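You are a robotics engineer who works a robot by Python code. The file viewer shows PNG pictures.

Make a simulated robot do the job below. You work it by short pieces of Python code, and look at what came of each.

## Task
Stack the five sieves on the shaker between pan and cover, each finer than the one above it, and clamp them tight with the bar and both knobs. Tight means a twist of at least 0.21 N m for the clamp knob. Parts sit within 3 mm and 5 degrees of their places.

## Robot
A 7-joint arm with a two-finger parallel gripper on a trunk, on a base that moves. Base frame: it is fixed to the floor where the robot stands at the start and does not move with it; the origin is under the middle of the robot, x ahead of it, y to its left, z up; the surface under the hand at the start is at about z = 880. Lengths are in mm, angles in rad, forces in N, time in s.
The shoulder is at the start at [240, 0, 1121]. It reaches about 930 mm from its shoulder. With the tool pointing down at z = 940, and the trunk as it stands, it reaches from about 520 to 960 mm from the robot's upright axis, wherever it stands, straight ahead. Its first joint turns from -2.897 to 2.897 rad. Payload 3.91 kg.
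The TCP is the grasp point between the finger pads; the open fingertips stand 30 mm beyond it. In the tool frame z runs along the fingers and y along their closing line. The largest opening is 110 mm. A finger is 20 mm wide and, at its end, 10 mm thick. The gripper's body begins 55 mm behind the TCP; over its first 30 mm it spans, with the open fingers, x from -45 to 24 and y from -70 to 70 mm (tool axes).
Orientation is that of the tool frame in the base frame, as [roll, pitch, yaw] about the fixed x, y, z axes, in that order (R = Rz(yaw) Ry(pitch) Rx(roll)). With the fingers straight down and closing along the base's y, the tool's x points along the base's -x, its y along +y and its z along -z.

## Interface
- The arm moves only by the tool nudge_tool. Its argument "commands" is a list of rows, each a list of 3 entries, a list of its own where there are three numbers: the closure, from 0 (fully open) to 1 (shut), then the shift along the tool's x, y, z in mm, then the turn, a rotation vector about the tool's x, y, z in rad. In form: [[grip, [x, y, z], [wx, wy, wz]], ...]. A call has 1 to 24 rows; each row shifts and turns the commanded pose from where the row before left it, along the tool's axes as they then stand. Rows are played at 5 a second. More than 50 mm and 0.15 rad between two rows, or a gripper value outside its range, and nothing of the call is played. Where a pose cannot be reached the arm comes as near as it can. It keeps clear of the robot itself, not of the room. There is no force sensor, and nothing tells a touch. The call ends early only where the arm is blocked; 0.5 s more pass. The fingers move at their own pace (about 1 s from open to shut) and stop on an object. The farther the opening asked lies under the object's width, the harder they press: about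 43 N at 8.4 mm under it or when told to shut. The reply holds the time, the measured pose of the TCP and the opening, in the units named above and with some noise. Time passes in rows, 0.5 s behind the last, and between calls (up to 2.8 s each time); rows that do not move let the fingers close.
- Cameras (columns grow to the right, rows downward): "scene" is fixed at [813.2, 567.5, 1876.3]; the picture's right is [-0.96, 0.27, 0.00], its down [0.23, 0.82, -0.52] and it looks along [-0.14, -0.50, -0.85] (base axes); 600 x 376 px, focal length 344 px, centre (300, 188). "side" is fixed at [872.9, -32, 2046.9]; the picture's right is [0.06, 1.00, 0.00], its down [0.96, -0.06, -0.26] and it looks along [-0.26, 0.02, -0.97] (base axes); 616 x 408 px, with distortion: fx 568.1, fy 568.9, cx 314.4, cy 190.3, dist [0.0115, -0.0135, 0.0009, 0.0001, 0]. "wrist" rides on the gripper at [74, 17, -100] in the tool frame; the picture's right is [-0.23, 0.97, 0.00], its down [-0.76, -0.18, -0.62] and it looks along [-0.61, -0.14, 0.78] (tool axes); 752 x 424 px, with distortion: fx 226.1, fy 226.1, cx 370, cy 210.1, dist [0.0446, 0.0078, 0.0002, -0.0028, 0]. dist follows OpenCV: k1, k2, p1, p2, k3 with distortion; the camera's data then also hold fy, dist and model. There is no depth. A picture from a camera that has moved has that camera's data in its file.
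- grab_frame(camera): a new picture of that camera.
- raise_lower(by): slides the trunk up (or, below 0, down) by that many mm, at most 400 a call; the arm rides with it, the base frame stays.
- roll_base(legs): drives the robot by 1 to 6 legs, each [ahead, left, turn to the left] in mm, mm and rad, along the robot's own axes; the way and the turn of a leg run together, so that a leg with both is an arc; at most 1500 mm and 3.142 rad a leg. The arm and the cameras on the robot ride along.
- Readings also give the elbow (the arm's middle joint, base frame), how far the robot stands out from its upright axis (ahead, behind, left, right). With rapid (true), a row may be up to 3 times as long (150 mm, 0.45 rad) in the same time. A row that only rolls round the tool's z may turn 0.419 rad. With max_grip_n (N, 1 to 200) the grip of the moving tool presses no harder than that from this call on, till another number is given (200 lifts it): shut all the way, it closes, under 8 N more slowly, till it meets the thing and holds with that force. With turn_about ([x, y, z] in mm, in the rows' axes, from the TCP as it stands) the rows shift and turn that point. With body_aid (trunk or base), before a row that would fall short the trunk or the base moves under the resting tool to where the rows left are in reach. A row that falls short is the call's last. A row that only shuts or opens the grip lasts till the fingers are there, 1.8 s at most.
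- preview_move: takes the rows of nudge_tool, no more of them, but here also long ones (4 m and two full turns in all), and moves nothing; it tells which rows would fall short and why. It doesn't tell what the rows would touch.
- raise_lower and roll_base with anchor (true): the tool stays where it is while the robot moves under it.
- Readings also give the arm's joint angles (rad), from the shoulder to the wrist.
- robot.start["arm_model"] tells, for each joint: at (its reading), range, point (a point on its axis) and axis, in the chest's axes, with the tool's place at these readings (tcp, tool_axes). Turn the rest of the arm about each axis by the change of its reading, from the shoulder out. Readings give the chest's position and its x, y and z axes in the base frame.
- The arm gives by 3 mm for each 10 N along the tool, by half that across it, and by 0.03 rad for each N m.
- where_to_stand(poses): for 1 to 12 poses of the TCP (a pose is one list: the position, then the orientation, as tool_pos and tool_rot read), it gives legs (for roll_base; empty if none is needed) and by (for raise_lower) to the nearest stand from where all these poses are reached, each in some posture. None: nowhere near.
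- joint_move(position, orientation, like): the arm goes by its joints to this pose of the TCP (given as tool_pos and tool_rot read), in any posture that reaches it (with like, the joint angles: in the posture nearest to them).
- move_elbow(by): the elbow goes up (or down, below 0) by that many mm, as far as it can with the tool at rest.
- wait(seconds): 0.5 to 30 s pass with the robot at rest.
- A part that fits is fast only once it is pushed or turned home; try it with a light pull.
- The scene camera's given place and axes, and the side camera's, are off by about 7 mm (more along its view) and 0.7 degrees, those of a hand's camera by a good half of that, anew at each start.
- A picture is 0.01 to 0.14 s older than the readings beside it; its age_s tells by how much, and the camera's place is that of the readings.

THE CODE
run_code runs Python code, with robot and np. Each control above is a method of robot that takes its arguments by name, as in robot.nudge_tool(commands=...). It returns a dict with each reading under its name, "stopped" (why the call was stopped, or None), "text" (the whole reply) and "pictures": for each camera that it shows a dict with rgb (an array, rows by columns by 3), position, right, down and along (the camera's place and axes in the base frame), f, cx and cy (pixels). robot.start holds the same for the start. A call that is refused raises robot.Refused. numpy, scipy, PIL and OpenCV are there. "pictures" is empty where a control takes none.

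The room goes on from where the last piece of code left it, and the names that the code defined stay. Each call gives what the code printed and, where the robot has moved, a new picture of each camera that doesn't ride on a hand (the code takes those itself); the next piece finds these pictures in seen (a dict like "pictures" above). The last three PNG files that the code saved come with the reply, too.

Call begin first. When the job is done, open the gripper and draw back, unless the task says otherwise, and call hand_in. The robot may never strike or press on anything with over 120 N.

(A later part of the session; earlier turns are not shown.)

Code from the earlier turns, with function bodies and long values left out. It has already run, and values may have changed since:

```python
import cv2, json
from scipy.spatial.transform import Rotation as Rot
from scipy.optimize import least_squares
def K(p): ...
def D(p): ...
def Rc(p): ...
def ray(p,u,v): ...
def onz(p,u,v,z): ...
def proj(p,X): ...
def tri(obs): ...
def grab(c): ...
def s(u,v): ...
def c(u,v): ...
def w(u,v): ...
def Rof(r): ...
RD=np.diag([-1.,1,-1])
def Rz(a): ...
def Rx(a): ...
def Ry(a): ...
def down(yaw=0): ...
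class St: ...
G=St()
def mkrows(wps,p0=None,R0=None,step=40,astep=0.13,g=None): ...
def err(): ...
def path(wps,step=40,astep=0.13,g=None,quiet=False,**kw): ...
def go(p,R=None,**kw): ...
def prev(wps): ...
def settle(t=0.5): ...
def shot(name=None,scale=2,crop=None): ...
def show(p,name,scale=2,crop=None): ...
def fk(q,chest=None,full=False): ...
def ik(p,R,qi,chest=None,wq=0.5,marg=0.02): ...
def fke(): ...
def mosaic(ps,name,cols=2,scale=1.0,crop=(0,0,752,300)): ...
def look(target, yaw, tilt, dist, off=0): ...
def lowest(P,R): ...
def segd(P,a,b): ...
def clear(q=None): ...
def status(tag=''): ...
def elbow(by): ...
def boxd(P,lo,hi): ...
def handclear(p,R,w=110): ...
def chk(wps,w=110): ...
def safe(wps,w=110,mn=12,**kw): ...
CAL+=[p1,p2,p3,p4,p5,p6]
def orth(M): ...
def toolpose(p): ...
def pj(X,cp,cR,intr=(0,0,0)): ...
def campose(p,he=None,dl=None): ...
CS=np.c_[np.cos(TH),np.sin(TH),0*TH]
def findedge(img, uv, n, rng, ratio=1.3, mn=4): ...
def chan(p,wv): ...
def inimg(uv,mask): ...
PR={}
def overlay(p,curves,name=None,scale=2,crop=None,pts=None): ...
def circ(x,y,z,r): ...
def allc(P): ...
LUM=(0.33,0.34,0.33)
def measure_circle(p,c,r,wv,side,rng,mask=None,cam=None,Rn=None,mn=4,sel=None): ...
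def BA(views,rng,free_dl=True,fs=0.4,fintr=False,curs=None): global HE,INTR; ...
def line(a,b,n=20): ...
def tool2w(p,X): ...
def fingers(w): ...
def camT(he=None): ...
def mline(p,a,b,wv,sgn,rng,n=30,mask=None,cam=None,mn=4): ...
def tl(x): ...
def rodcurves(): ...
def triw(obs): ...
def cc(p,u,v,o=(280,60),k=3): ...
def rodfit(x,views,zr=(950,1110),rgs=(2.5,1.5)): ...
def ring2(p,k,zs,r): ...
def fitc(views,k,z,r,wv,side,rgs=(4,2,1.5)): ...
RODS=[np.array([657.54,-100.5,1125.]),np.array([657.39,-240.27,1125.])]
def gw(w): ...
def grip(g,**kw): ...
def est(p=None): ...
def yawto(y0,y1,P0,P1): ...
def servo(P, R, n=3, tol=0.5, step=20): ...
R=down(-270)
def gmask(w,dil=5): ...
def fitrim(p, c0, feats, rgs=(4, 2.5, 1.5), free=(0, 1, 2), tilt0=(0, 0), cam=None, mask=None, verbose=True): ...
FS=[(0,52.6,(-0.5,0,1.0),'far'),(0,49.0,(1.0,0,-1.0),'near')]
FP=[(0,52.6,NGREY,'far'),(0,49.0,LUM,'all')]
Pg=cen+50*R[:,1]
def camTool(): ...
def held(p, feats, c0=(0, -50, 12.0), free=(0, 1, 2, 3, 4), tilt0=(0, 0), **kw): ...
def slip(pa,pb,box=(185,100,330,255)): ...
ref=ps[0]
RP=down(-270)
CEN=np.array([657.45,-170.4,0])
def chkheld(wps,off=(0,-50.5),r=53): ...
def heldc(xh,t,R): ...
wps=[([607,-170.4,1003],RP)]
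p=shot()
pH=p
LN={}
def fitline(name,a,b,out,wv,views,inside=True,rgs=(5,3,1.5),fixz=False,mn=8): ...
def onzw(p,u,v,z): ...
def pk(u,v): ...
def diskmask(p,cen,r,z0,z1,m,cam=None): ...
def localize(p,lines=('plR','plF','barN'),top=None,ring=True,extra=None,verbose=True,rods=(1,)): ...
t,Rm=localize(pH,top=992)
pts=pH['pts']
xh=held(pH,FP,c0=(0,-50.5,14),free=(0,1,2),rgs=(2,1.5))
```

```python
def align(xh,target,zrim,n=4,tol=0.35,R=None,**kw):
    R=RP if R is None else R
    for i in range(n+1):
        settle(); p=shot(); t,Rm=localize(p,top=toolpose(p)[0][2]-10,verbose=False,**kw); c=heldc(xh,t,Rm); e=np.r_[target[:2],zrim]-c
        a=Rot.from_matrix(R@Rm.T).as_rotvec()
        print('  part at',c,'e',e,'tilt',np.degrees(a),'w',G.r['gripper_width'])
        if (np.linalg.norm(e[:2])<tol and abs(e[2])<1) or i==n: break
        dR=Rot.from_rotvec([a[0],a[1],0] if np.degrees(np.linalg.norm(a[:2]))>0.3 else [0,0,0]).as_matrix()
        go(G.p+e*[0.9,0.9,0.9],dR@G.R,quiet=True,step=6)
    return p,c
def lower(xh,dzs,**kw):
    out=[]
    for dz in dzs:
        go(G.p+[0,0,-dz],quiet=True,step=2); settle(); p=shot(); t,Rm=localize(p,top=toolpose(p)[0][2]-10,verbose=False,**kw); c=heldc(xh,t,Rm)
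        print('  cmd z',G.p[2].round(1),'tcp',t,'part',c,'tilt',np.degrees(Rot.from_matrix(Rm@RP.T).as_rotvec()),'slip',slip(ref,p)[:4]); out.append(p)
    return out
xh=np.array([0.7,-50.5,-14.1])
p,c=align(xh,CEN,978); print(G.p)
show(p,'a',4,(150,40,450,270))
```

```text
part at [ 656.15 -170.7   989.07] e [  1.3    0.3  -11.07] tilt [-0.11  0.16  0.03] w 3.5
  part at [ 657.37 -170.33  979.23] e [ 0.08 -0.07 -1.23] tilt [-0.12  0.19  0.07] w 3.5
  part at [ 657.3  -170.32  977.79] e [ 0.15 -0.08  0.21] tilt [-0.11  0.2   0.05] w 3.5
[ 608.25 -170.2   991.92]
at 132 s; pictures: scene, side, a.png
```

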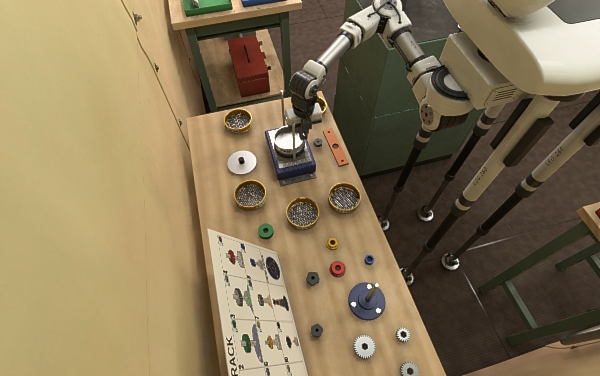

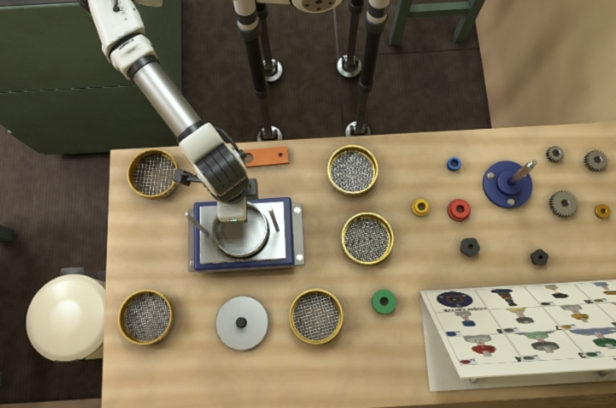

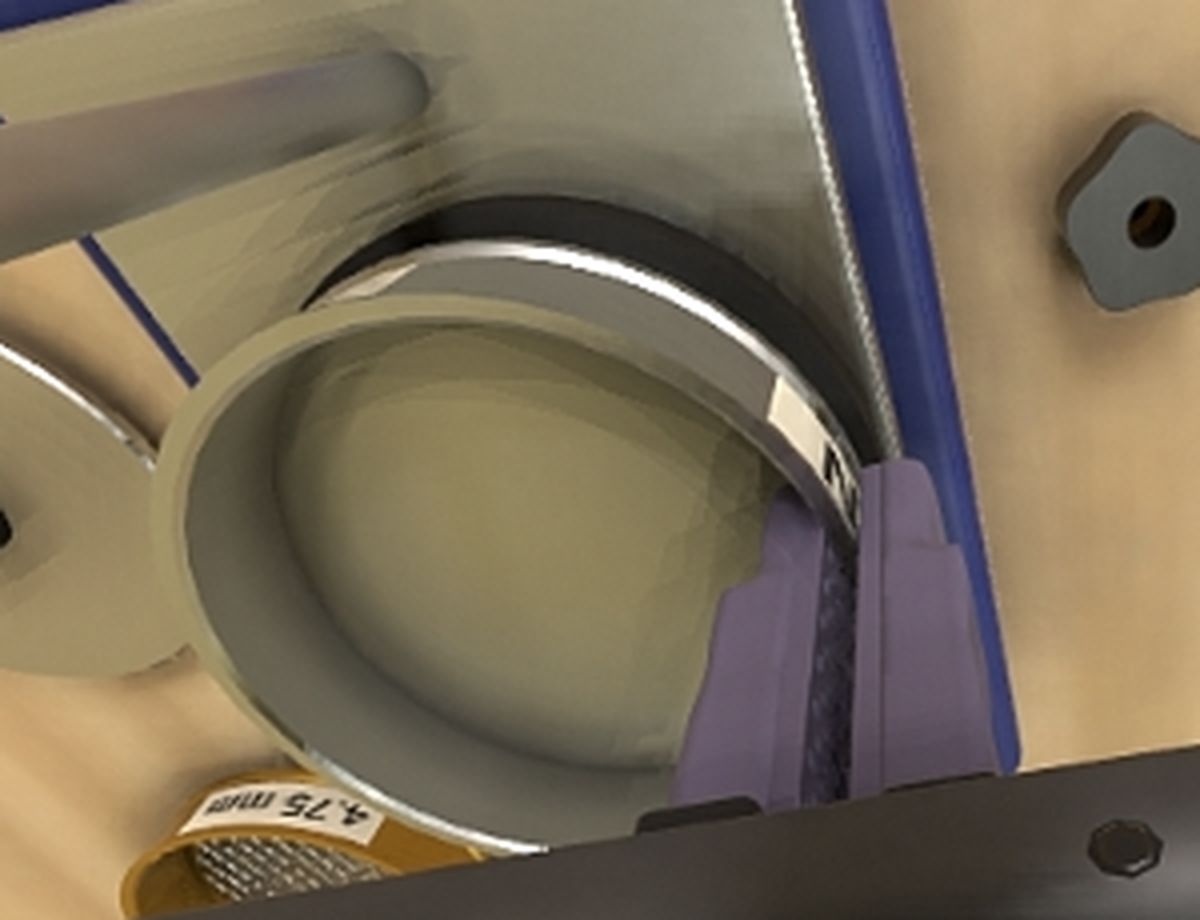

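```python
ps=lower(xh,[3,2,2,2,1.5,1.5])
mosaic(ps,'a',cols=3,crop=(170,70,420,270),scale=2.4)
```

```text
cmd z 988.9 tcp [ 606.68 -171.25  987.34] part [ 657.24 -170.57  973.45] tilt [ 0.11 -0.24 -0.05] slip [ 0.44  0.12 -0.22 -0.24]
  cmd z 986.9 tcp [ 607.73 -171.55  985.85] part [ 658.28 -170.87  971.92] tilt [ 0.11 -0.2  -0.05] slip [ 0.39 -0.14 -0.04 -0.29]
  cmd z 984.9 tcp [ 608.31 -171.49  983.63] part [ 658.86 -170.74  969.7 ] tilt [ 0.06 -0.2   0.04] slip [-0.12 -0.24  0.12 -0.11]
  cmd z 982.9 tcp [ 608.48 -171.59  982.15] part [ 659.02 -170.9   968.2 ] tilt [ 0.13 -0.17 -0.05] slip [ 0.04 -0.33  0.09 -0.17]
  cmd z 981.4 tcp [ 608.33 -171.47  981.66] part [ 658.88 -170.78  967.75] tilt [ 0.03 -0.21 -0.02] slip [ 0.15 -0.41  0.21 -0.16]
  cmd z 979.9 tcp [ 608.28 -171.47  981.65] part [ 658.85 -170.77  967.78] tilt [ 0.04 -0.27 -0.02] slip [ 0.08 -0.34 -0.19 -0.09]
at 138 s; pictures: scene, side, a.png
```

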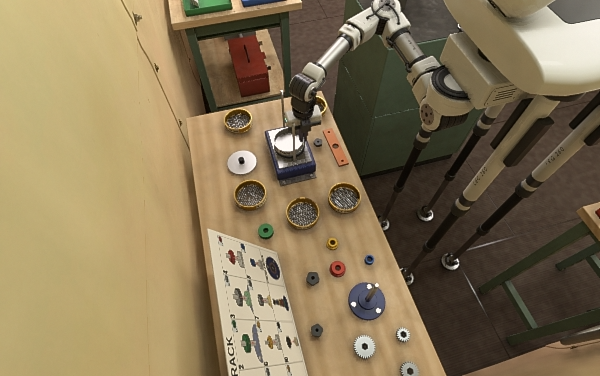

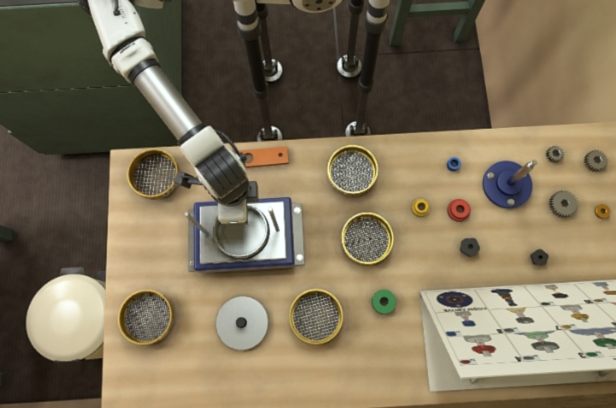

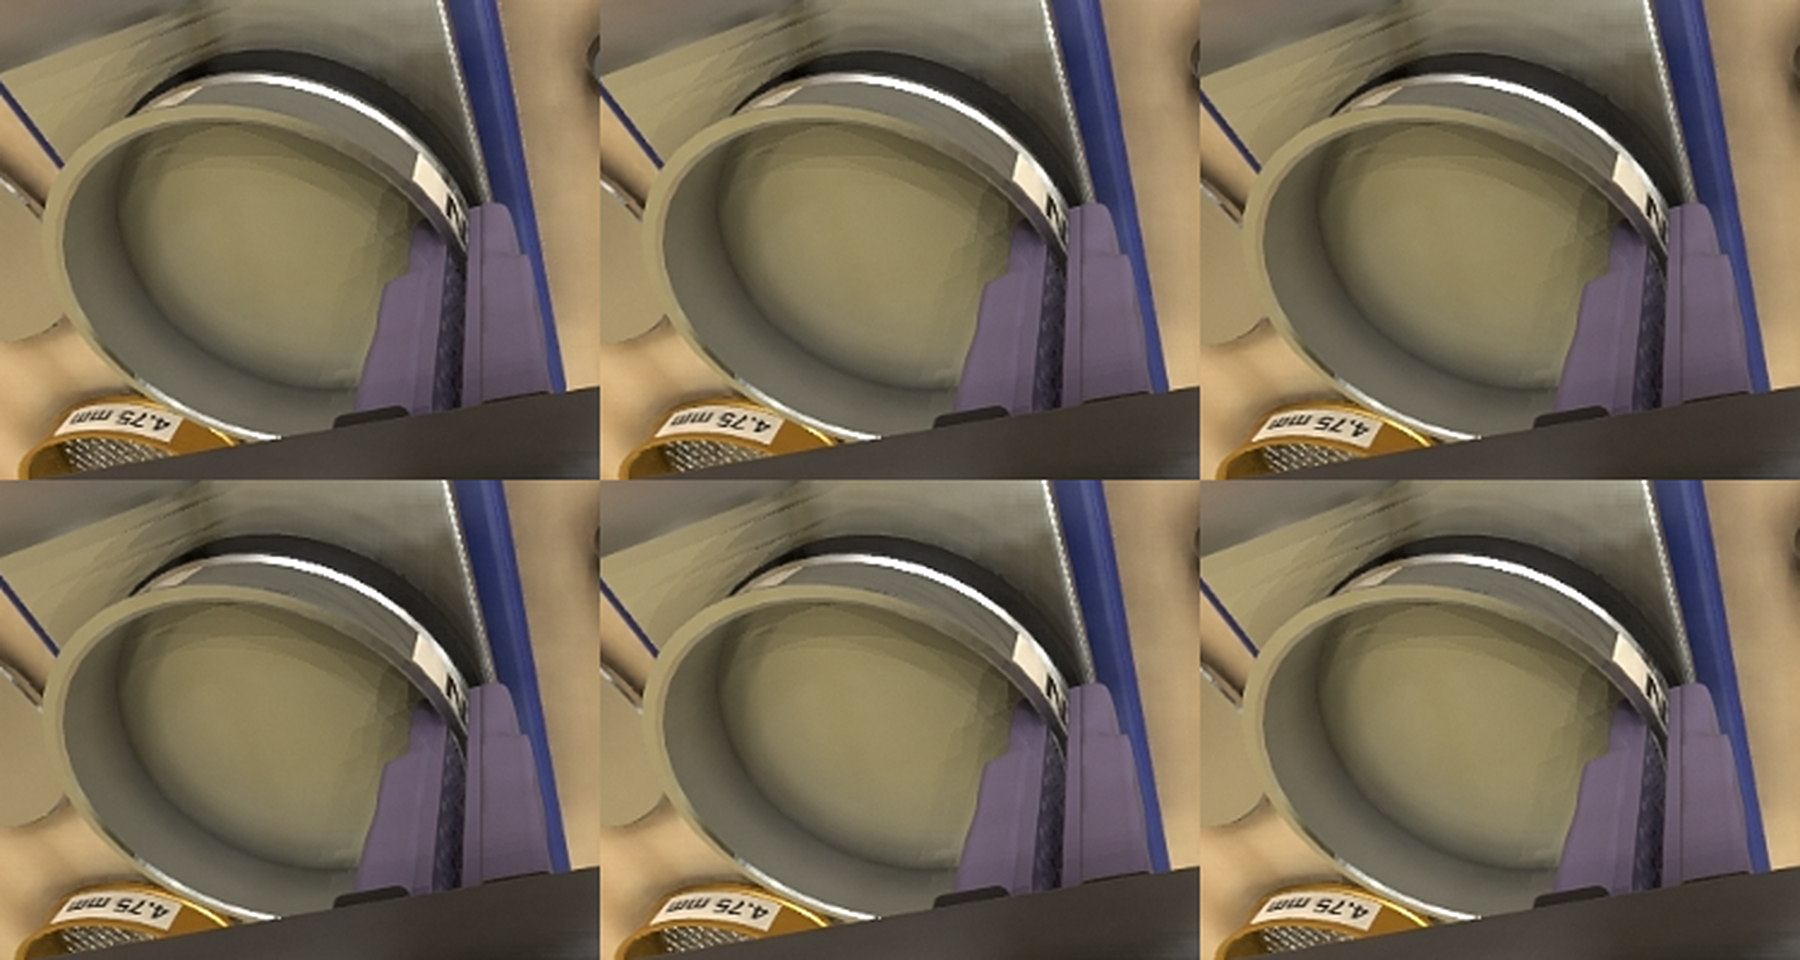

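```python
go(G.p+[0,0,3],quiet=True)
p,c=align(xh,CEN,968.7,n=4,tol=0.4)
ps=lower(xh,[1.5])
grip(gw(20)); settle(); p=shot(); t,Rm=localize(p,top=972); fitrim(p,np.r_[CEN[:2],967.8],FP,rgs=(2,1.5))
go(G.p+[0,0,35],step=10); settle(); p1=shot(); t,Rm=localize(p1,top=972); fitrim(p1,np.r_[CEN[:2],967.8],FP,rgs=(2,1.5));fitrim(p1,np.r_[CEN[:2],967.8],FP,rgs=(2,1.5),free=range(5))
overlay(p1,[],'a',4,(150,40,450,270),pts=p1['pts'])
```

```text
part at [ 658.16 -169.69  968.45] e [-0.71 -0.71  0.25] tilt [-0.12  0.18  0.04] w 3.5
  part at [ 657.93 -170.76  969.18] e [-0.48  0.36 -0.48] tilt [-0.13  0.2   0.08] w 3.5
  part at [ 657.46 -170.53  968.61] e [-0.01  0.13  0.09] tilt [-0.17  0.2   0.05] w 3.5
  cmd z 981.2 tcp [ 606.77 -170.99  981.69] part [ 657.32 -170.33  967.78] tilt [-0.01 -0.21 -0.04] slip [ 0.69 -0.09 -0.07 -0.27]
grip t 142.8 pos [606.6, -171.3, 981.5] err [-0.58 -0.79  0.28] aerr [-0.   -0.26 -0.07] w 19.8 q [1.51, 1.82, -1.64, 2.15, -1.4, 1.37, 2.19] elb [296, -347, 1247] clr [106, 105] 
  loc dl [ 0.42  0.2  -0.4   0.14  0.04  0.04] [('plR', 36, -0.28), ('plF', 5, 0.18), ('barN', 36, 0.02), ('ring', 22, 0.21), ('rod', 14, 0.47), ('rod', 15, -0.85)]
fit [ 657.09 -170.5   968.22    0.      0.  ] med 0.13 n [14, 57]
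 t 144.5 pos [608.9, -171.0, 1016.6] err [ 1.72 -0.49  0.38] aerr [-0.   -0.26 -0.07] w 19.8 q [1.52, 1.86, -1.57, 2.13, -1.32, 1.42, 2.17] elb [291, -344, 1265] clr [129, 128] 
  loc dl [ 0.2  -0.34 -0.26  0.15  0.07  0.04] [('plR', 38, -0.42), ('plF', 6, -0.04), ('barN', 36, 0.03), ('ring', 22, -0.01), ('rod', 19, 0.05), ('rod', 21, -0.42)]
fit [ 657.33 -170.58  967.78    0.      0.  ] med 0.14 n [15, 64]
fit [ 657.32 -170.61  967.89    0.16    0.16] med 0.14 n [15, 64]
at 145 s; pictures: scene, side, a.png
```

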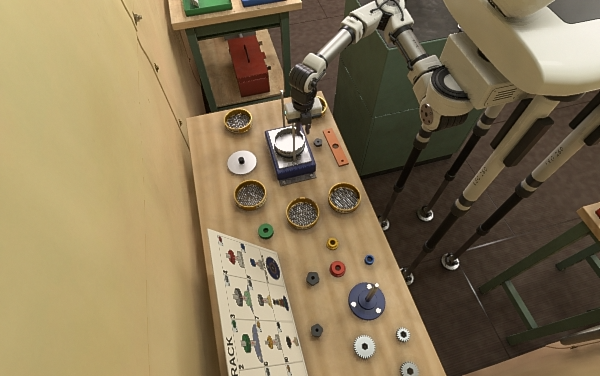

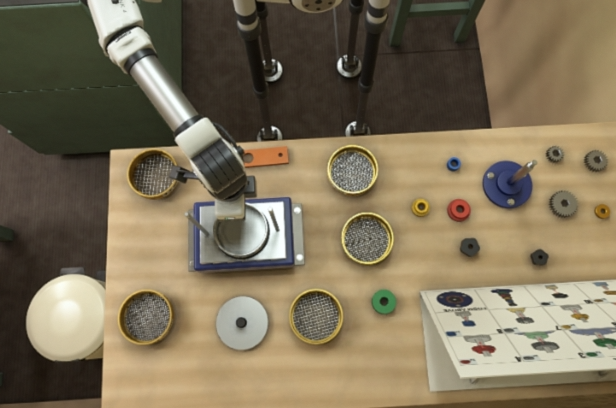

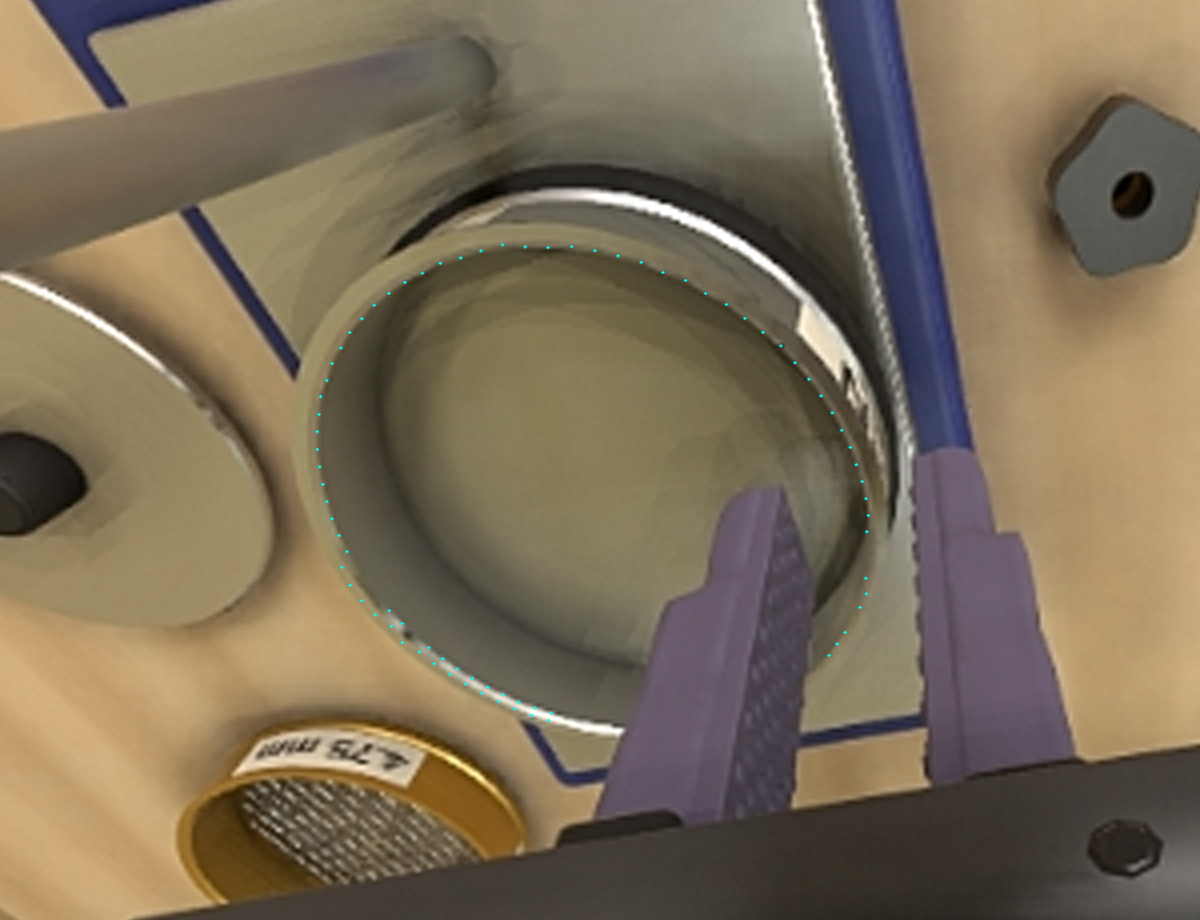

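```python
STACK=[np.array([657.33,-170.58,967.8])]
def hover(k,yaw,z=950):
    R=down(yaw); cen=np.array([PR[k+'x'],PR[k+'y'],0]); Pg=cen+50.2*R[:,1]
    safe([(Pg+[0,0,z],R)],w=20,step=25); p=servo(Pg+[0,0,z],R,n=2,tol=0.7); settle(); p=shot()
    x=fitrim(p,cen+[0,0,909.4],FS,rgs=(3,2,1.5)); t,Rm=toolpose(p)
    print('tcp',t,'part in tool',(x[:3]-t)@Rm)
    return p,x,t
wps=[([540,-170,1040],RP),([550,-40,1040],down(-225)),([567,26,1020],down(-135))]
print(chk(wps,20)); safe(wps,w=20)
p,x,t=hover('B',-135)
overlay(p,[],'a',4,(150,40,450,270),pts=p['pts'])
```

```text
(np.float64(18.5), 'cam')
 t 149.8 pos [566.5, 25.7, 1019.8] err [-0.5 -0.3 -0.2] aerr [-0.1  -0.11  0.26] w 19.8 q [1.13, 1.72, -1.42, 2.38, -1.36, 1.57, 0.47] elb [424, -305, 1220] clr [167, 212] 
 t 150.9 pos [567.4, 27.1, 947.9] err [-0.    1.49 -2.1 ] aerr [-0.06 -0.15  0.15] w 19.8 q [1.11, 1.63, -1.62, 2.4, -1.57, 1.49, 0.5] elb [432, -309, 1182] clr [137, 191] 
  servo e [ 0.89 -1.34  1.27] a [ 0.09  0.17 -0.14]
  servo e [ 0.09  1.24 -0.7 ] a [ 0.09  0.13 -0.12]
fit [531.82  61.42 909.29   0.     0.  ] med 0.16 n [30, 23]
tcp [567.52  26.35 950.79] part in tool [ -0.65 -49.81  41.77]
at 153 s; pictures: scene, side, a.png
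```

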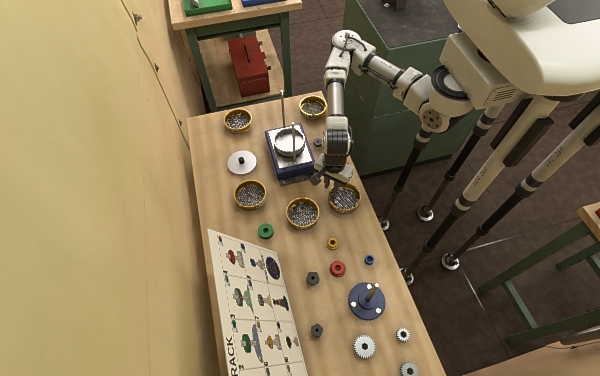

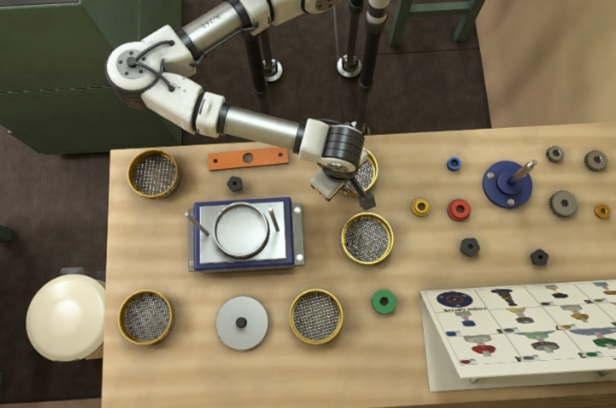

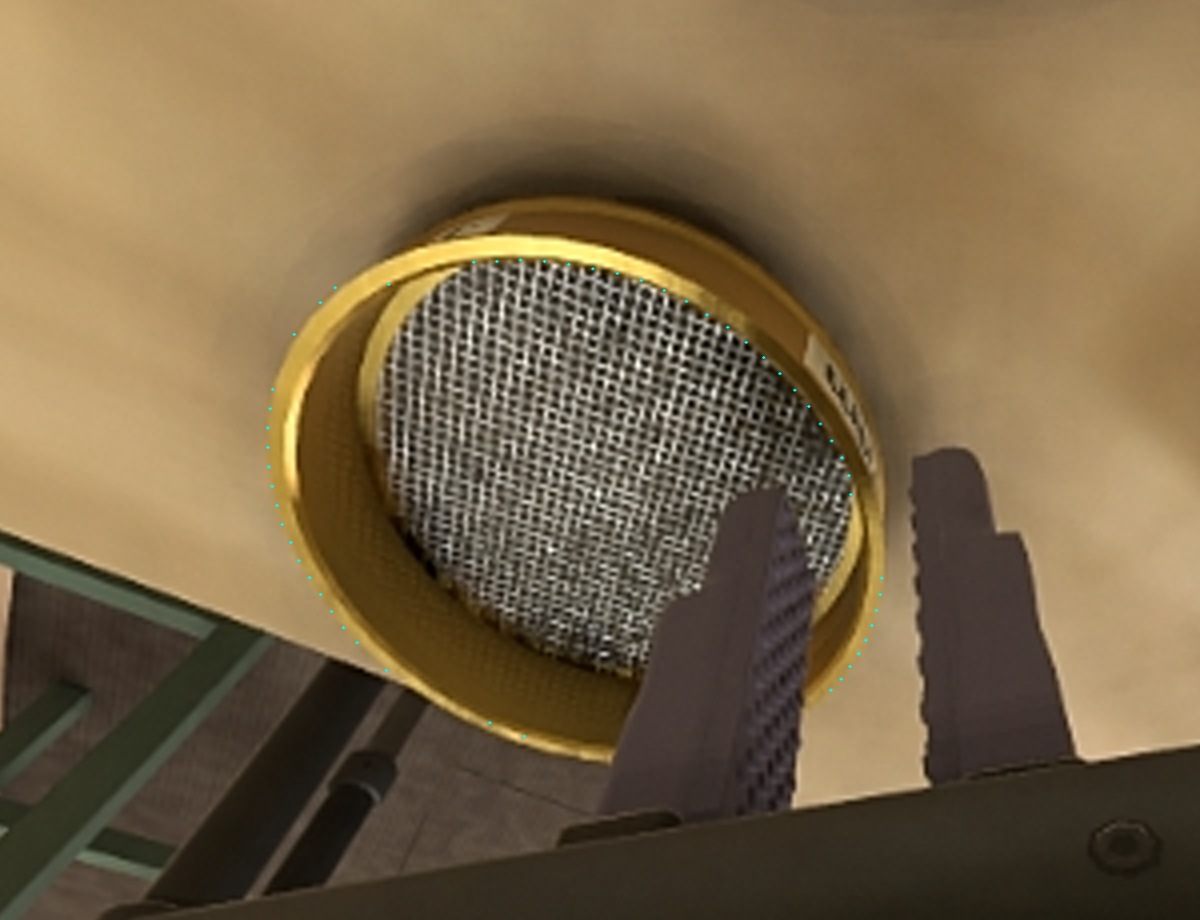

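```python
def pick(depth=12.3,pre=None):
    global ref
    R=G.R
    p=shot(); h=held(p,FS,c0=(0,-50.2,toolpose(p)[0][2]-909.3),free=(0,1,2),rgs=(3,2,1.5),verbose=False)
    e=RD@h[:3]-[0,-50.3,depth]
    assert np.linalg.norm(e[:2])<4 and 10<e[2]<45,e
    go(G.p+R@e,step=10)
    for i in range(3):
        settle(); p=shot(); h=held(p,FS,c0=(0,-50.3,depth),free=(0,1,2),rgs=(4,2,1.5)); e=RD@h[:3]-[0,-50.3,depth]
        if np.linalg.norm(e)<0.9 or i==2: break
        assert np.linalg.norm(e)<5
        go(G.p+R@e,quiet=True)
    pre=p
    grip(1.0); settle(1.0); ref=shot(); held(ref,FS,c0=RD@h[:3],free=(0,1,2),rgs=(2,1.5))
    for dz in(3,4,8):
        go(G.p+[0,0,dz],step=4,quiet=True); p=shot(); h=held(p,FS,c0=RD@h[:3],free=(0,1,2),rgs=(2,1.5)); print('   w',G.r['gripper_width'])
        assert G.r['gripper_width']>2
    held(pre,FS,c0=RD@h[:3],rgs=(2,1.5)); held(p,FS,c0=RD@h[:3],rgs=(2,1.5))
    mosaic([overlay(q,[],scale=3,crop=(170,70,430,280),pts=q['pts']) for q in(pre,p)],'a',crop=(0,0,780,630))
    return h[:3]
xh=pick()
```

```text
t 154.4 pos [569.2, 25.9, 921.4] err [2.05 1.18 1.01] aerr [-0.06  0.35 -0.37] w 19.8 q [1.11, 1.6, -1.7, 2.38, -1.64, 1.46, 0.5] elb [433, -307, 1170] clr [130, 185] 
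fit [  1.01 -50.12 -12.4    0.     0.  ] med 0.2 n [27, 21]
fit [ -0.21 -51.05 -12.48   0.     0.  ] med 0.14 n [27, 22]
grip t 156.8 pos [568.6, 24.2, 921.4] err [2.03 0.33 1.11] aerr [-0.06  0.35 -0.37] w 3.7 q [1.11, 1.6, -1.7, 2.38, -1.64, 1.46, 0.5] elb [432, -310, 1169] clr [130, 185] 
fit [  0.09 -50.39 -12.66   0.     0.  ] med 0.22 n [20, 19]
fit [  0.12 -50.39 -12.67   0.     0.  ] med 0.23 n [20, 19]
   w 3.6
fit [  0.31 -51.43 -14.6    0.     0.  ] med 0.21 n [25, 19]
   w 3.6
fit [  0.31 -51.51 -14.76   0.     0.  ] med 0.28 n [30, 19]
   w 3.6
fit [ -0.55 -50.87 -12.66   1.2    0.76] med 0.16 n [29, 23]
fit [  0.47 -51.7  -15.39  -0.72   0.6 ] med 0.2 n [30, 20]
at 160 s; pictures: scene, side, a.png
```

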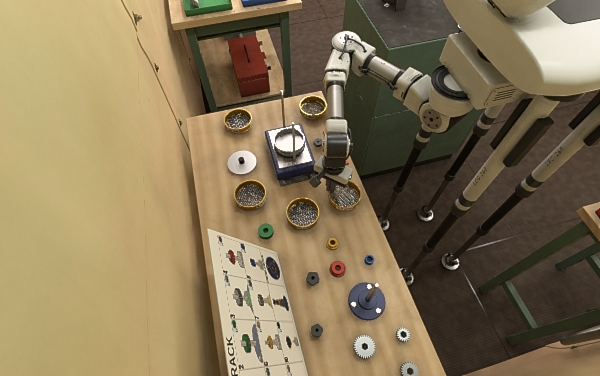

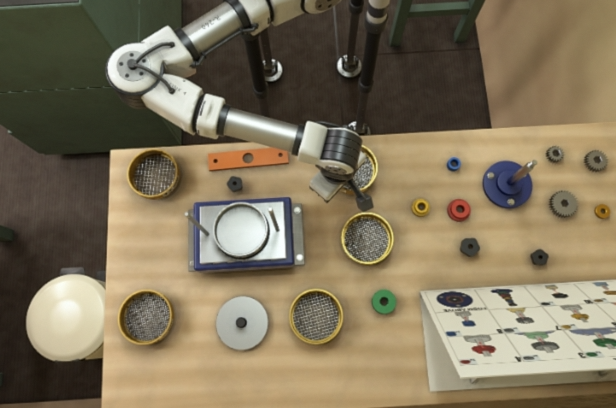

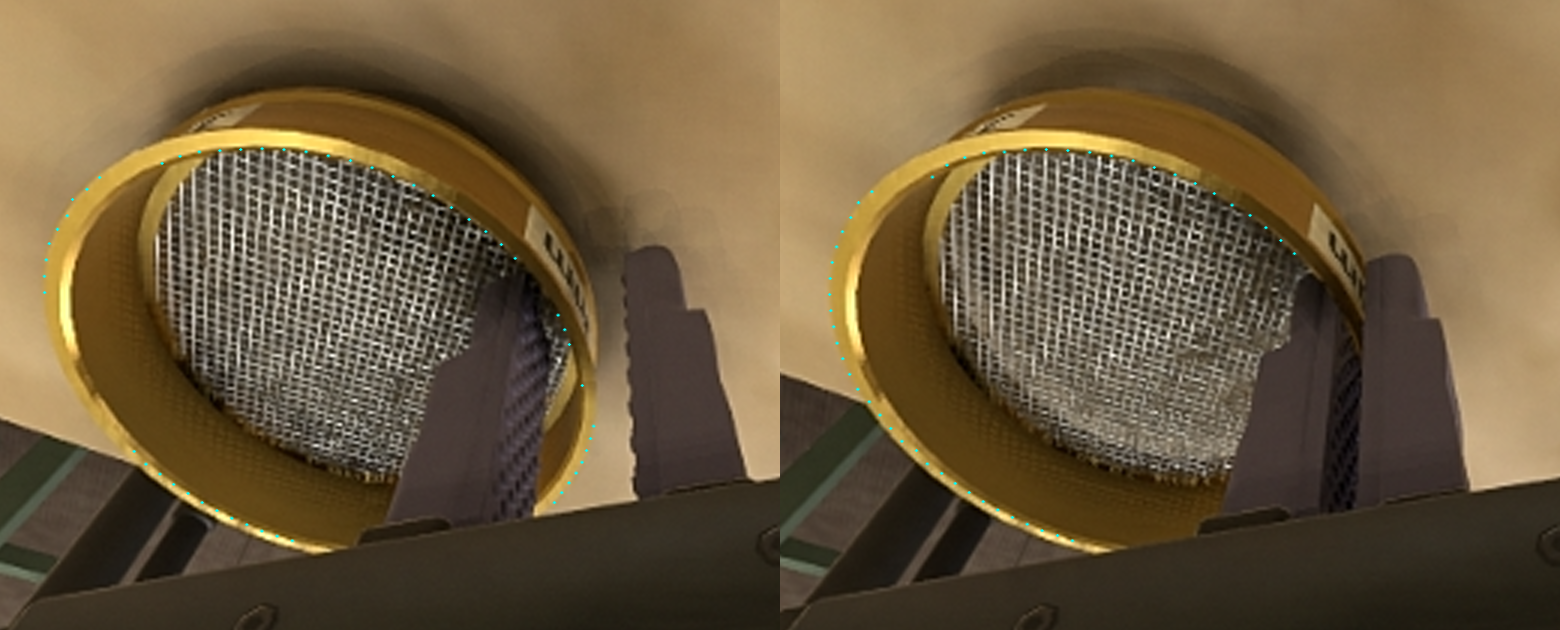

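```python
def heldpose(p,ref,feats=None,x0=None):
    # pose change about the pinch, from the same edge features in ref (level, on the table) and p
    feats=FS if feats is None else feats
    ct,cR=camT(); cam=(RD@ct,RD@cR); mask=gmask(p['r']['gripper_width'])
    h=held(ref,feats,c0=(0,-50.3,12.5),free=(0,1,2),rgs=(3,2,1.5),verbose=False)[:3]
    piv=np.array([0,0,-22.])
    def geo(x):
        Rn=Rot.from_rotvec(np.radians(x[3:6])).as_matrix(); return piv+Rn@(h-piv)+x[:3],Rn
    B={}
    for j,ft in enumerate(feats):
        m=measure_circle(ref,h+[0,0,ft[0]],ft[1],ft[2],ft[3],1.5,mask,cam)
        if m: B[j]=dict(zip(m[0],((pj(h+[0,0,ft[0]]+ft[1]*CS[m[0]],*cam)-m[1])*m[2]).sum(1)))
    x=np.zeros(6) if x0 is None else x0.copy(); sg=np.array([.2,.15,.7,3,1,.3])
    for rg in(4,2.5,1.5):
        c,Rn=geo(x); Ms=[]
        for j,ft in enumerate(feats):
            m=measure_circle(p,c+Rn[:,2]*ft[0],ft[1],ft[2],ft[3],rg,mask,cam,Rn)
            if m: Ms.append((ft,*m,np.array([np.clip(B.get(j,{}).get(i,0),-.5,.5) for i in m[0]])))
        def res(x):
            c,Rn=geo(x); return np.concatenate([((pj(c+Rn[:,2]*ft[0]+ft[1]*CS[i]@Rn.T,*cam)-uv)*n).sum(1)-b for ft,i,uv,n,b in Ms])
        def f(x):
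            r=res(x); fs=max(.3,rg/5); return np.r_[np.sign(r)*np.sqrt(np.log1p((r/fs)**2)),x/sg]
        x=least_squares(f,x+1e-3).x
    c,Rn=geo(x); p['pts']=np.vstack([m[2] for m in Ms])
    print('  held d',x,'rim',c,'skirt',c-29*Rn[:,2],'med',np.median(abs(res(x))).round(2),len(res(x)))
    return c,Rn
p=shot(); heldpose(p,ref)
go(G.p+[0,0,20],step=8,quiet=True)
Z=STACK[-1][2]+32+15+18
wps=[([567,26,Z],down(-135)),([545,-10,Z],down(-200)),([530,-70,Z],RP),([530,-170,Z],RP),([607,-170.4,Z],RP)]
print(chk(wps,4),chkheld(wps)); assert chkheld(wps)>10
safe(wps,w=4,step=15,astep=0.1); settle(); p=shot(); c,Rn=heldpose(p,ref); pts=p['pts']
t,Rm=localize(p,top=Z-10); print(t)
overlay(p,[],'a',2.5,(60,0,660,300),pts=np.vstack([pts,p['pts']]))
```

```text
held d [-0.04  0.01 -0.2  -0.26  0.26 -0.08] rim [  0.34 -51.62 -15.01] skirt [  0.21 -51.75 -44.01] med 0.11 49
(np.float64(18.8), 'body') 12.9
 t 170.3 pos [607.6, -171.9, 1032.7] err [ 0.6 -1.5 -0.1] aerr [ 0.29  0.15 -0.07] w 3.6 q [1.53, 1.84, -1.5, 2.12, -1.3, 1.48, 2.16] elb [289, -348, 1260] clr [143, 140] 
  held d [ 0.12  0.04 -0.4  -1.06 -0.63  0.25] rim [  0.68 -51.48 -14.49] skirt [  1.   -52.02 -43.48] med 0.15 48
  loc dl [-0.34 -0.39  0.2   0.16  0.09  0.06] [('plR', 40, -0.4), ('plF', 5, -0.02), ('barN', 37, 0.06), ('ring', 23, 0.04), ('rod', 22, -0.04), ('rod', 23, -0.31)]
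[ 605.6  -171.95 1033.39]
at 171 s; pictures: scene, side, a.png
```

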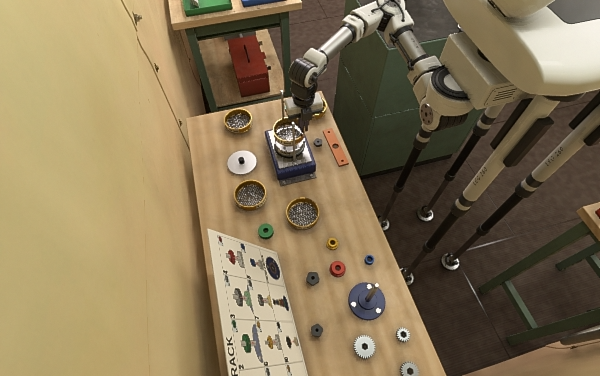

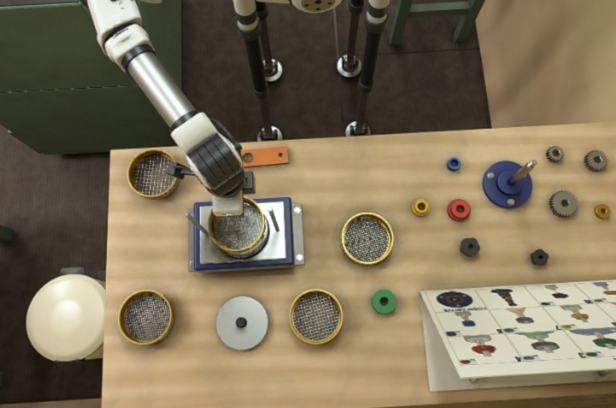

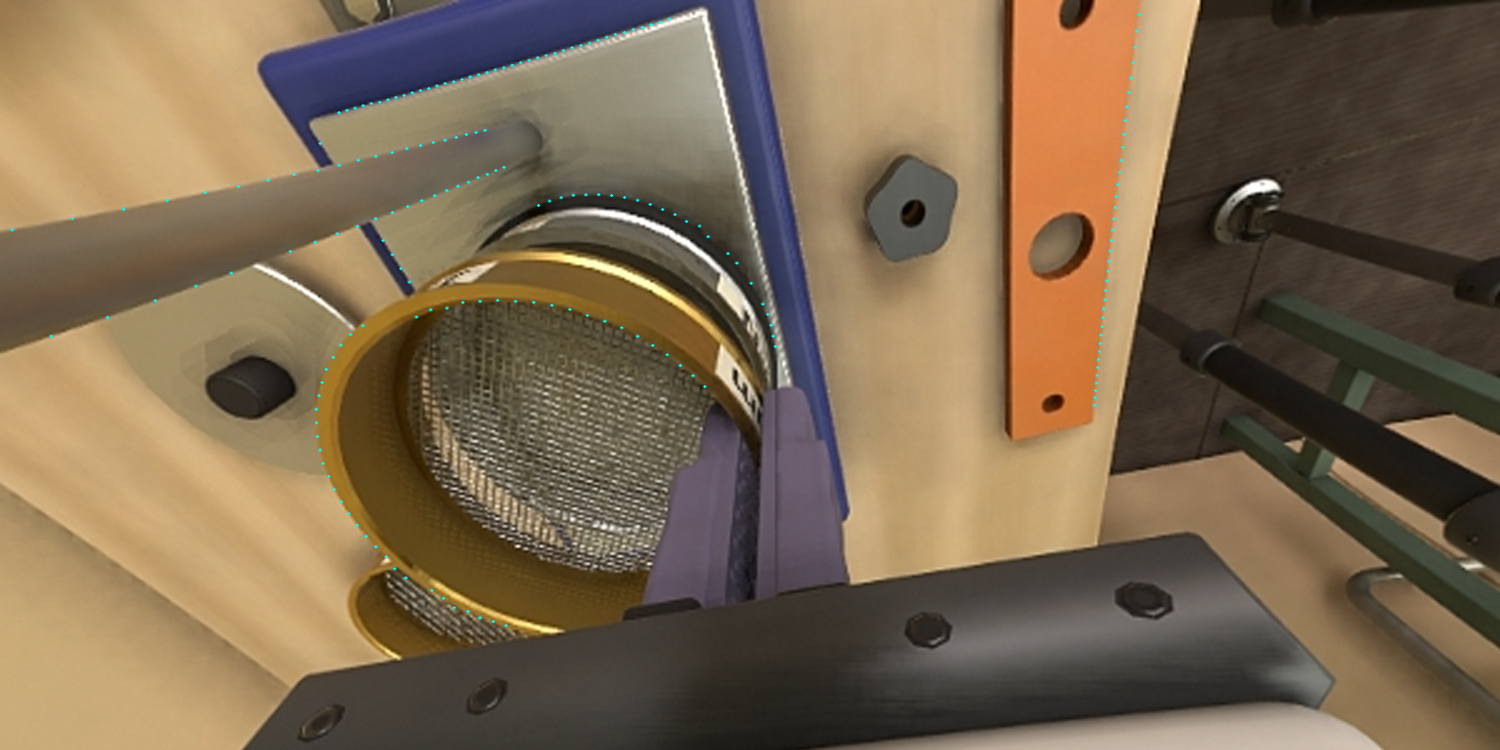

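```python
def unwrap(p,c,cam,rs=np.arange(44,58.01,0.1),dz=0):
    th=np.radians(np.arange(0,360,0.4)); X=np.stack([c[0]+rs[:,None]*np.cos(th),c[1]+rs[:,None]*np.sin(th),np.full((len(rs),len(th)),c[2]+dz)],-1)
    uv=pj(X.reshape(-1,3),*cam).reshape(len(rs),len(th),2).astype(np.float32); im=cv2.remap(p['rgb'],uv[...,0],uv[...,1],cv2.INTER_CUBIC)
    for r_ in(49,52.5): im[int(round((r_-rs[0])/0.1)),::8]=(255,0,255)
    return im
ct,cR=camT(); camU=(RD@ct,RD@cR)
ims=[unwrap(q,c_,camU) for q in(ref,p) for c_ in([0.1,-50.4,-12.7],[0.3,-51.5,-14.7],[0.7,-50.5,-14.1])]+[unwrap(pH,[0.7,-50.5,-14.1],camU)]
show(np.vstack([np.vstack([i,np.zeros((4,900,3),np.uint8)]) for i in ims]),'a',1.6)
```

```text
at 171 s; pictures: a.png
```

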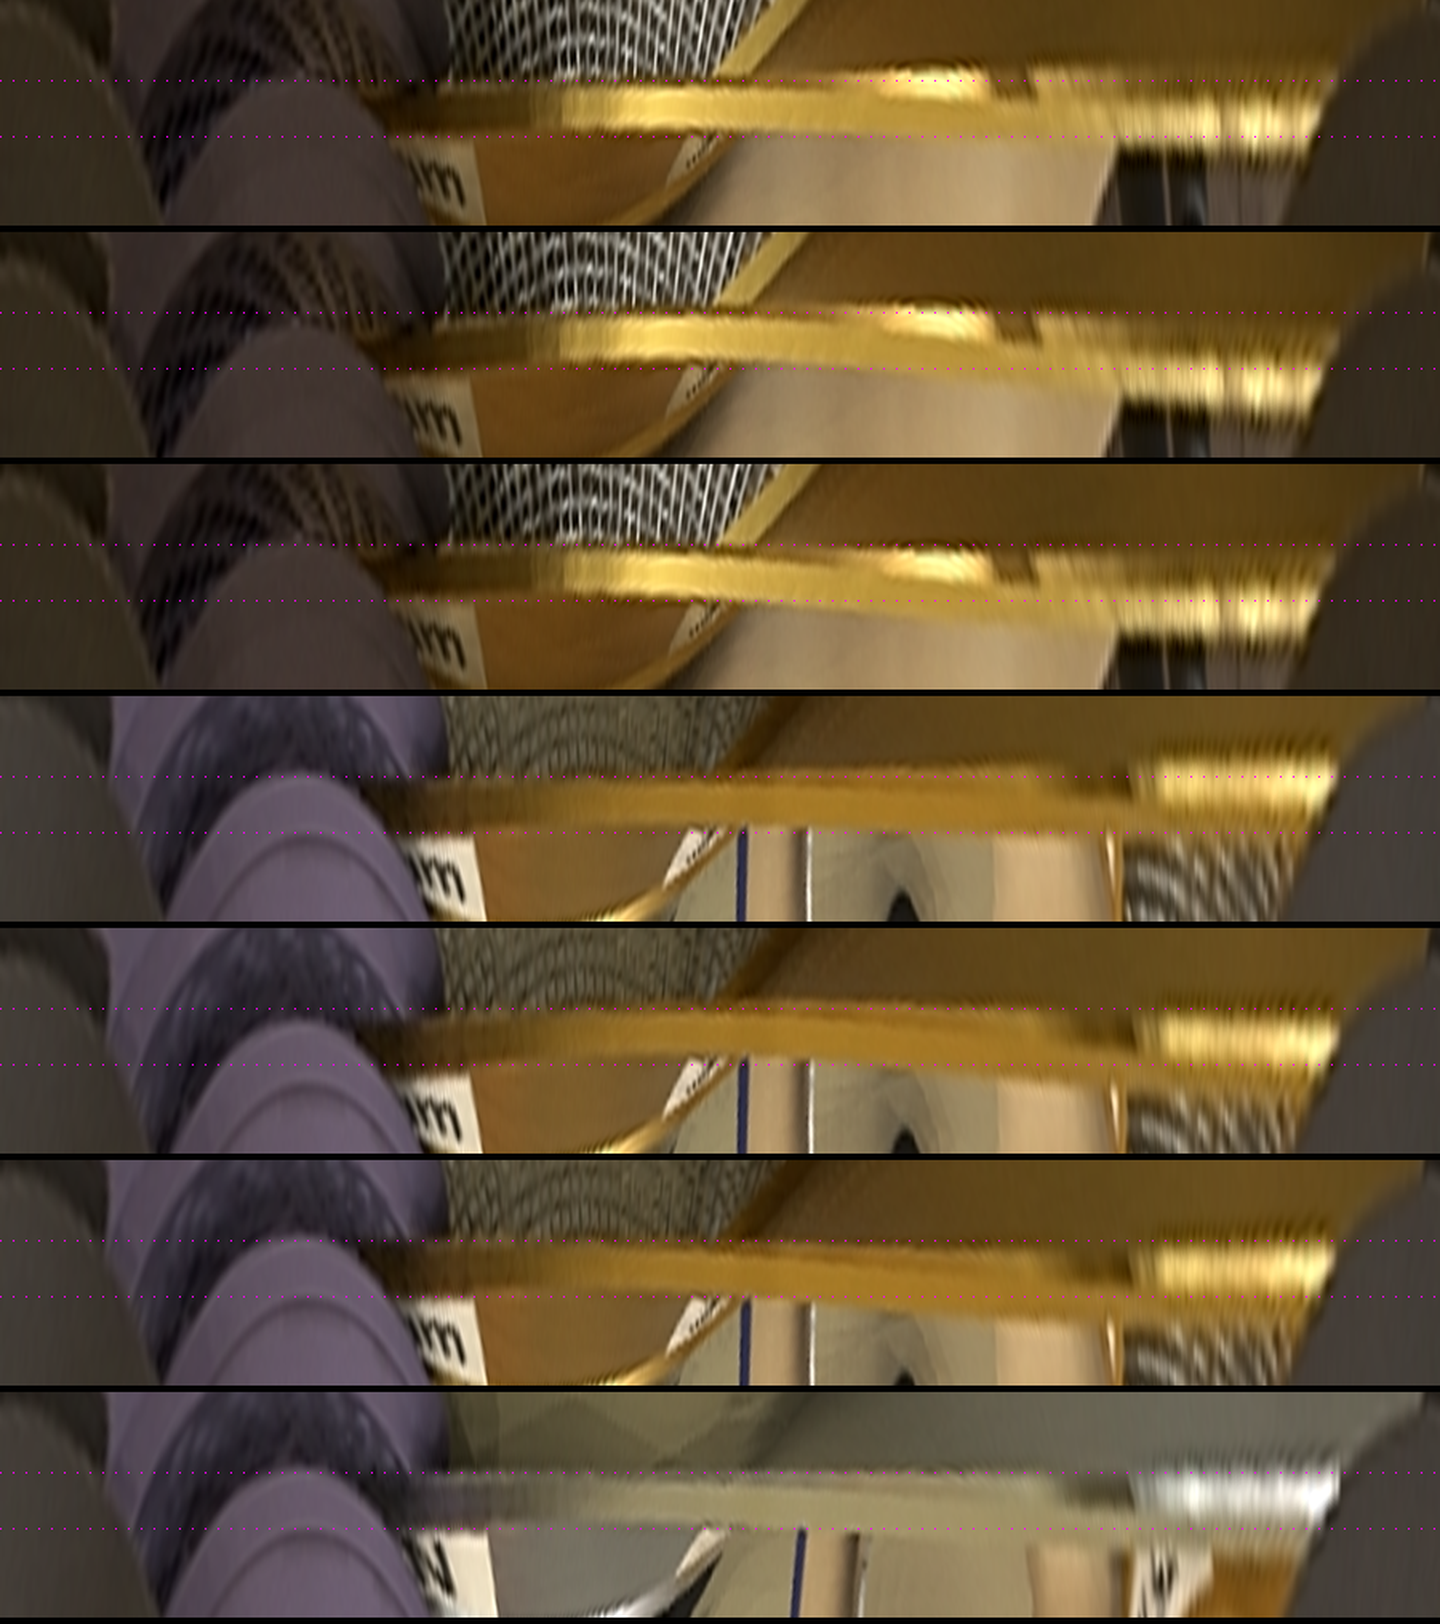

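```python
def seat(xh,target,zseat,**kw):
    p,c=align(xh,target,zseat+10.5,n=4,tol=0.45,**kw); prevz=c[2]; out=[]
    for dz in [3,2.5,2.5,1.5,1.2,1.0,1.0]:
        e=np.r_[target[:2]-c[:2],0]; e=e*0.8 if (np.linalg.norm(e)>0.3 and c[2]>zseat+0.7) else 0*e
        go(G.p+e+[0,0,-dz],quiet=True,step=2); settle(); p=shot(); t,Rm=localize(p,top=toolpose(p)[0][2]-10,verbose=False,**kw); c=heldc(xh,t,Rm); out.append(p)
        print('  cmd z',G.p[2].round(1),'tcp',t,'part',c,'tilt',np.degrees(Rot.from_matrix(Rm@RP.T).as_rotvec()),'w',G.r['gripper_width'])
        if t[2]-G.p[2]>2.2+off0(): break
    mosaic([out[0],out[-1]],'a',cols=2,crop=(170,50,430,270),scale=3)
    return c
def off0(): return 0.0
xh=np.array([0.3,-50.4,-13.0])
c=seat(xh,CEN,STACK[-1][2]+25.5)
```

```text
part at [ 655.96 -171.65 1020.16] e [  1.49   1.25 -16.36] tilt [-0.42 -0.21  0.05] w 3.6
  part at [ 657.53 -170.7  1004.9 ] e [-0.08  0.3  -1.1 ] tilt [0.17 0.08 0.13] w 3.6
  part at [ 657.61 -170.7  1004.37] e [-0.16  0.3  -0.57] tilt [0.12 0.05 0.07] w 3.6
  cmd z 1014.1 tcp [ 607.25 -171.16 1014.6 ] part [ 657.66 -170.93 1001.63] tilt [-0.14 -0.03 -0.05] w 3.6
  cmd z 1011.6 tcp [ 607.22 -171.17 1011.67] part [ 657.62 -171.02  998.69] tilt [-0.16 -0.03 -0.12] w 3.6
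  cmd z 1009.1 tcp [ 607.45 -169.86 1009.04] part [ 657.86 -169.63  996.09] tilt [-0.1  -0.06 -0.06] w 3.6
  cmd z 1007.6 tcp [ 607.19 -170.69 1007.34] part [ 657.63 -170.48  994.49] tilt [-0.01 -0.17 -0.1 ] w 3.6
  cmd z 1006.4 tcp [ 607.12 -170.74 1007.25] part [ 657.57 -170.57  994.44] tilt [ 0.03 -0.22 -0.15] w 3.6
  cmd z 1005.4 tcp [ 607.07 -170.72 1007.25] part [ 657.52 -170.54  994.44] tilt [ 0.02 -0.22 -0.15] w 3.6
  cmd z 1004.4 tcp [ 606.51 -170.11 1007.37] part [ 656.99 -169.9   994.69] tilt [ 0.13 -0.37 -0.14] w 3.6
at 181 s; pictures: scene, side, a.png
```

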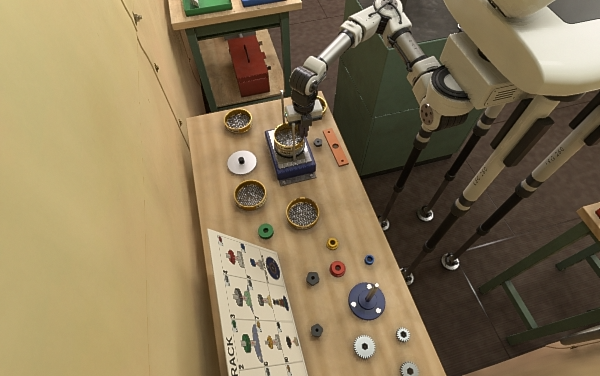

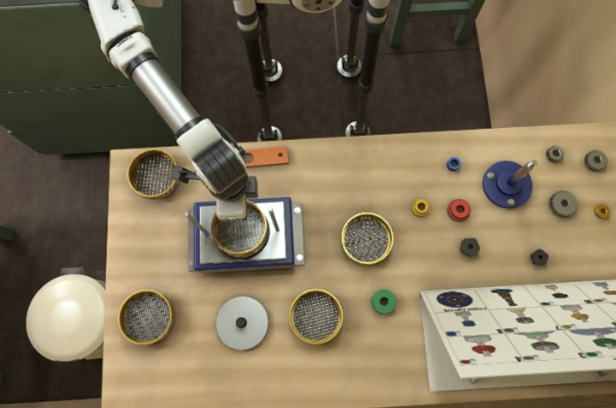

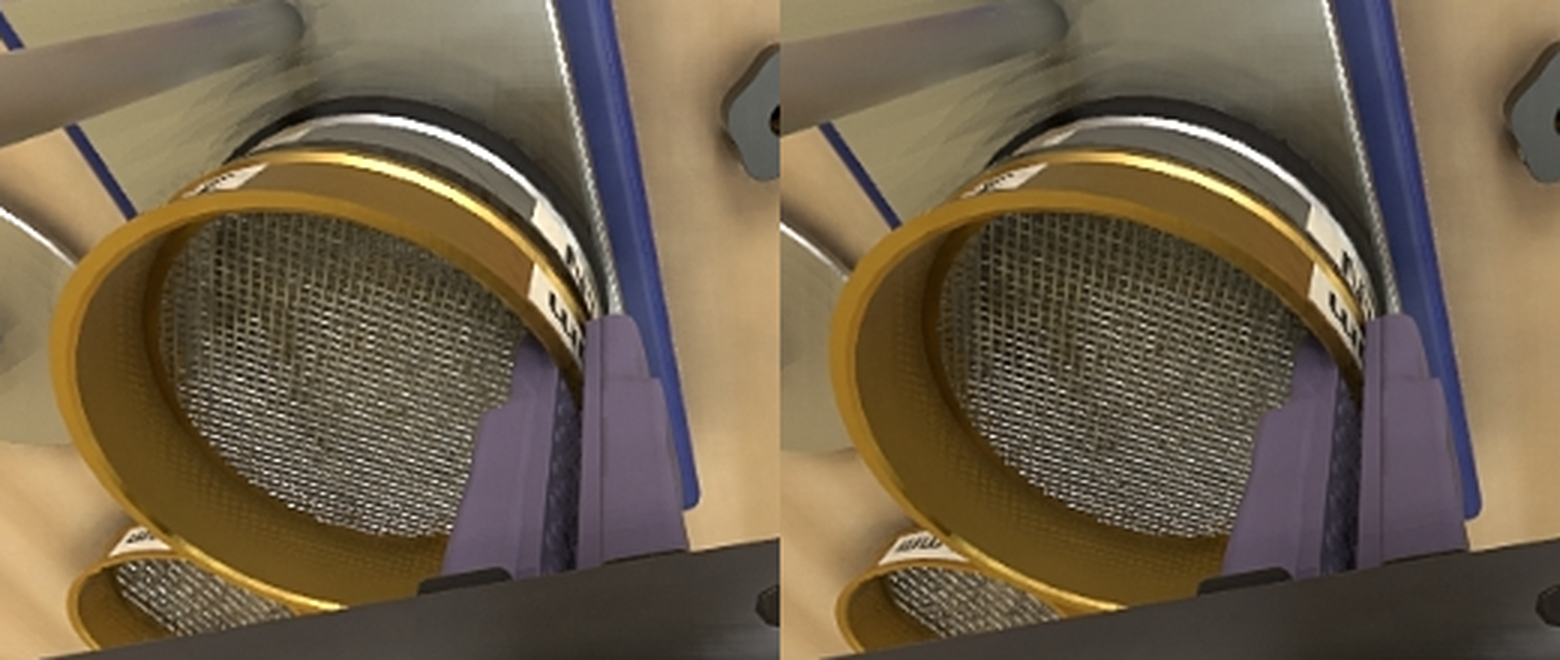

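```python
def release(zr,up=2.3):
    go(G.p+[0,0,up],quiet=True); grip(gw(20))
    go(G.p+[0,0,36],step=10,quiet=True); settle(); p1=shot(); t,Rm=localize(p1,top=zr+4,verbose=False)
    x=fitrim(p1,np.r_[CEN[:2],zr],FS,rgs=(2,1.5)); fitrim(p1,np.r_[CEN[:2],zr],FS,rgs=(2,1.5),free=range(5)); fitrim(p1,np.r_[CEN[:2],zr],FS,rgs=(2,1.5),free=(0,1))
    a=overlay(p1,[],scale=3,crop=(180,40,480,270),pts=p1['pts']); b=unwrap(p1,np.r_[CEN[:2],zr],campose(p1))
    show(np.vstack([a,b]),'a',1.3); STACK.append(x[:3]); return p1
p1=release(994.2)
```

```text
grip t 182.1 pos [605.6, -168.8, 1006.0] err [-1.9  -0.34 -0.69] aerr [ 0.13 -0.05 -0.24] w 20.4 q [1.52, 1.82, -1.56, 2.15, -1.36, 1.44, 2.19] elb [292, -346, 1248] clr [121, 123] 
fit [ 656.45 -169.89  994.8     0.      0.  ] med 0.19 n [35, 28]
fit [ 656.59 -169.75  994.58    0.75   -0.19] med 0.12 n [36, 28]
fit [ 656.64 -169.81  994.2     0.      0.  ] med 0.24 n [36, 28]
at 184 s; pictures: scene, side, a.png
```

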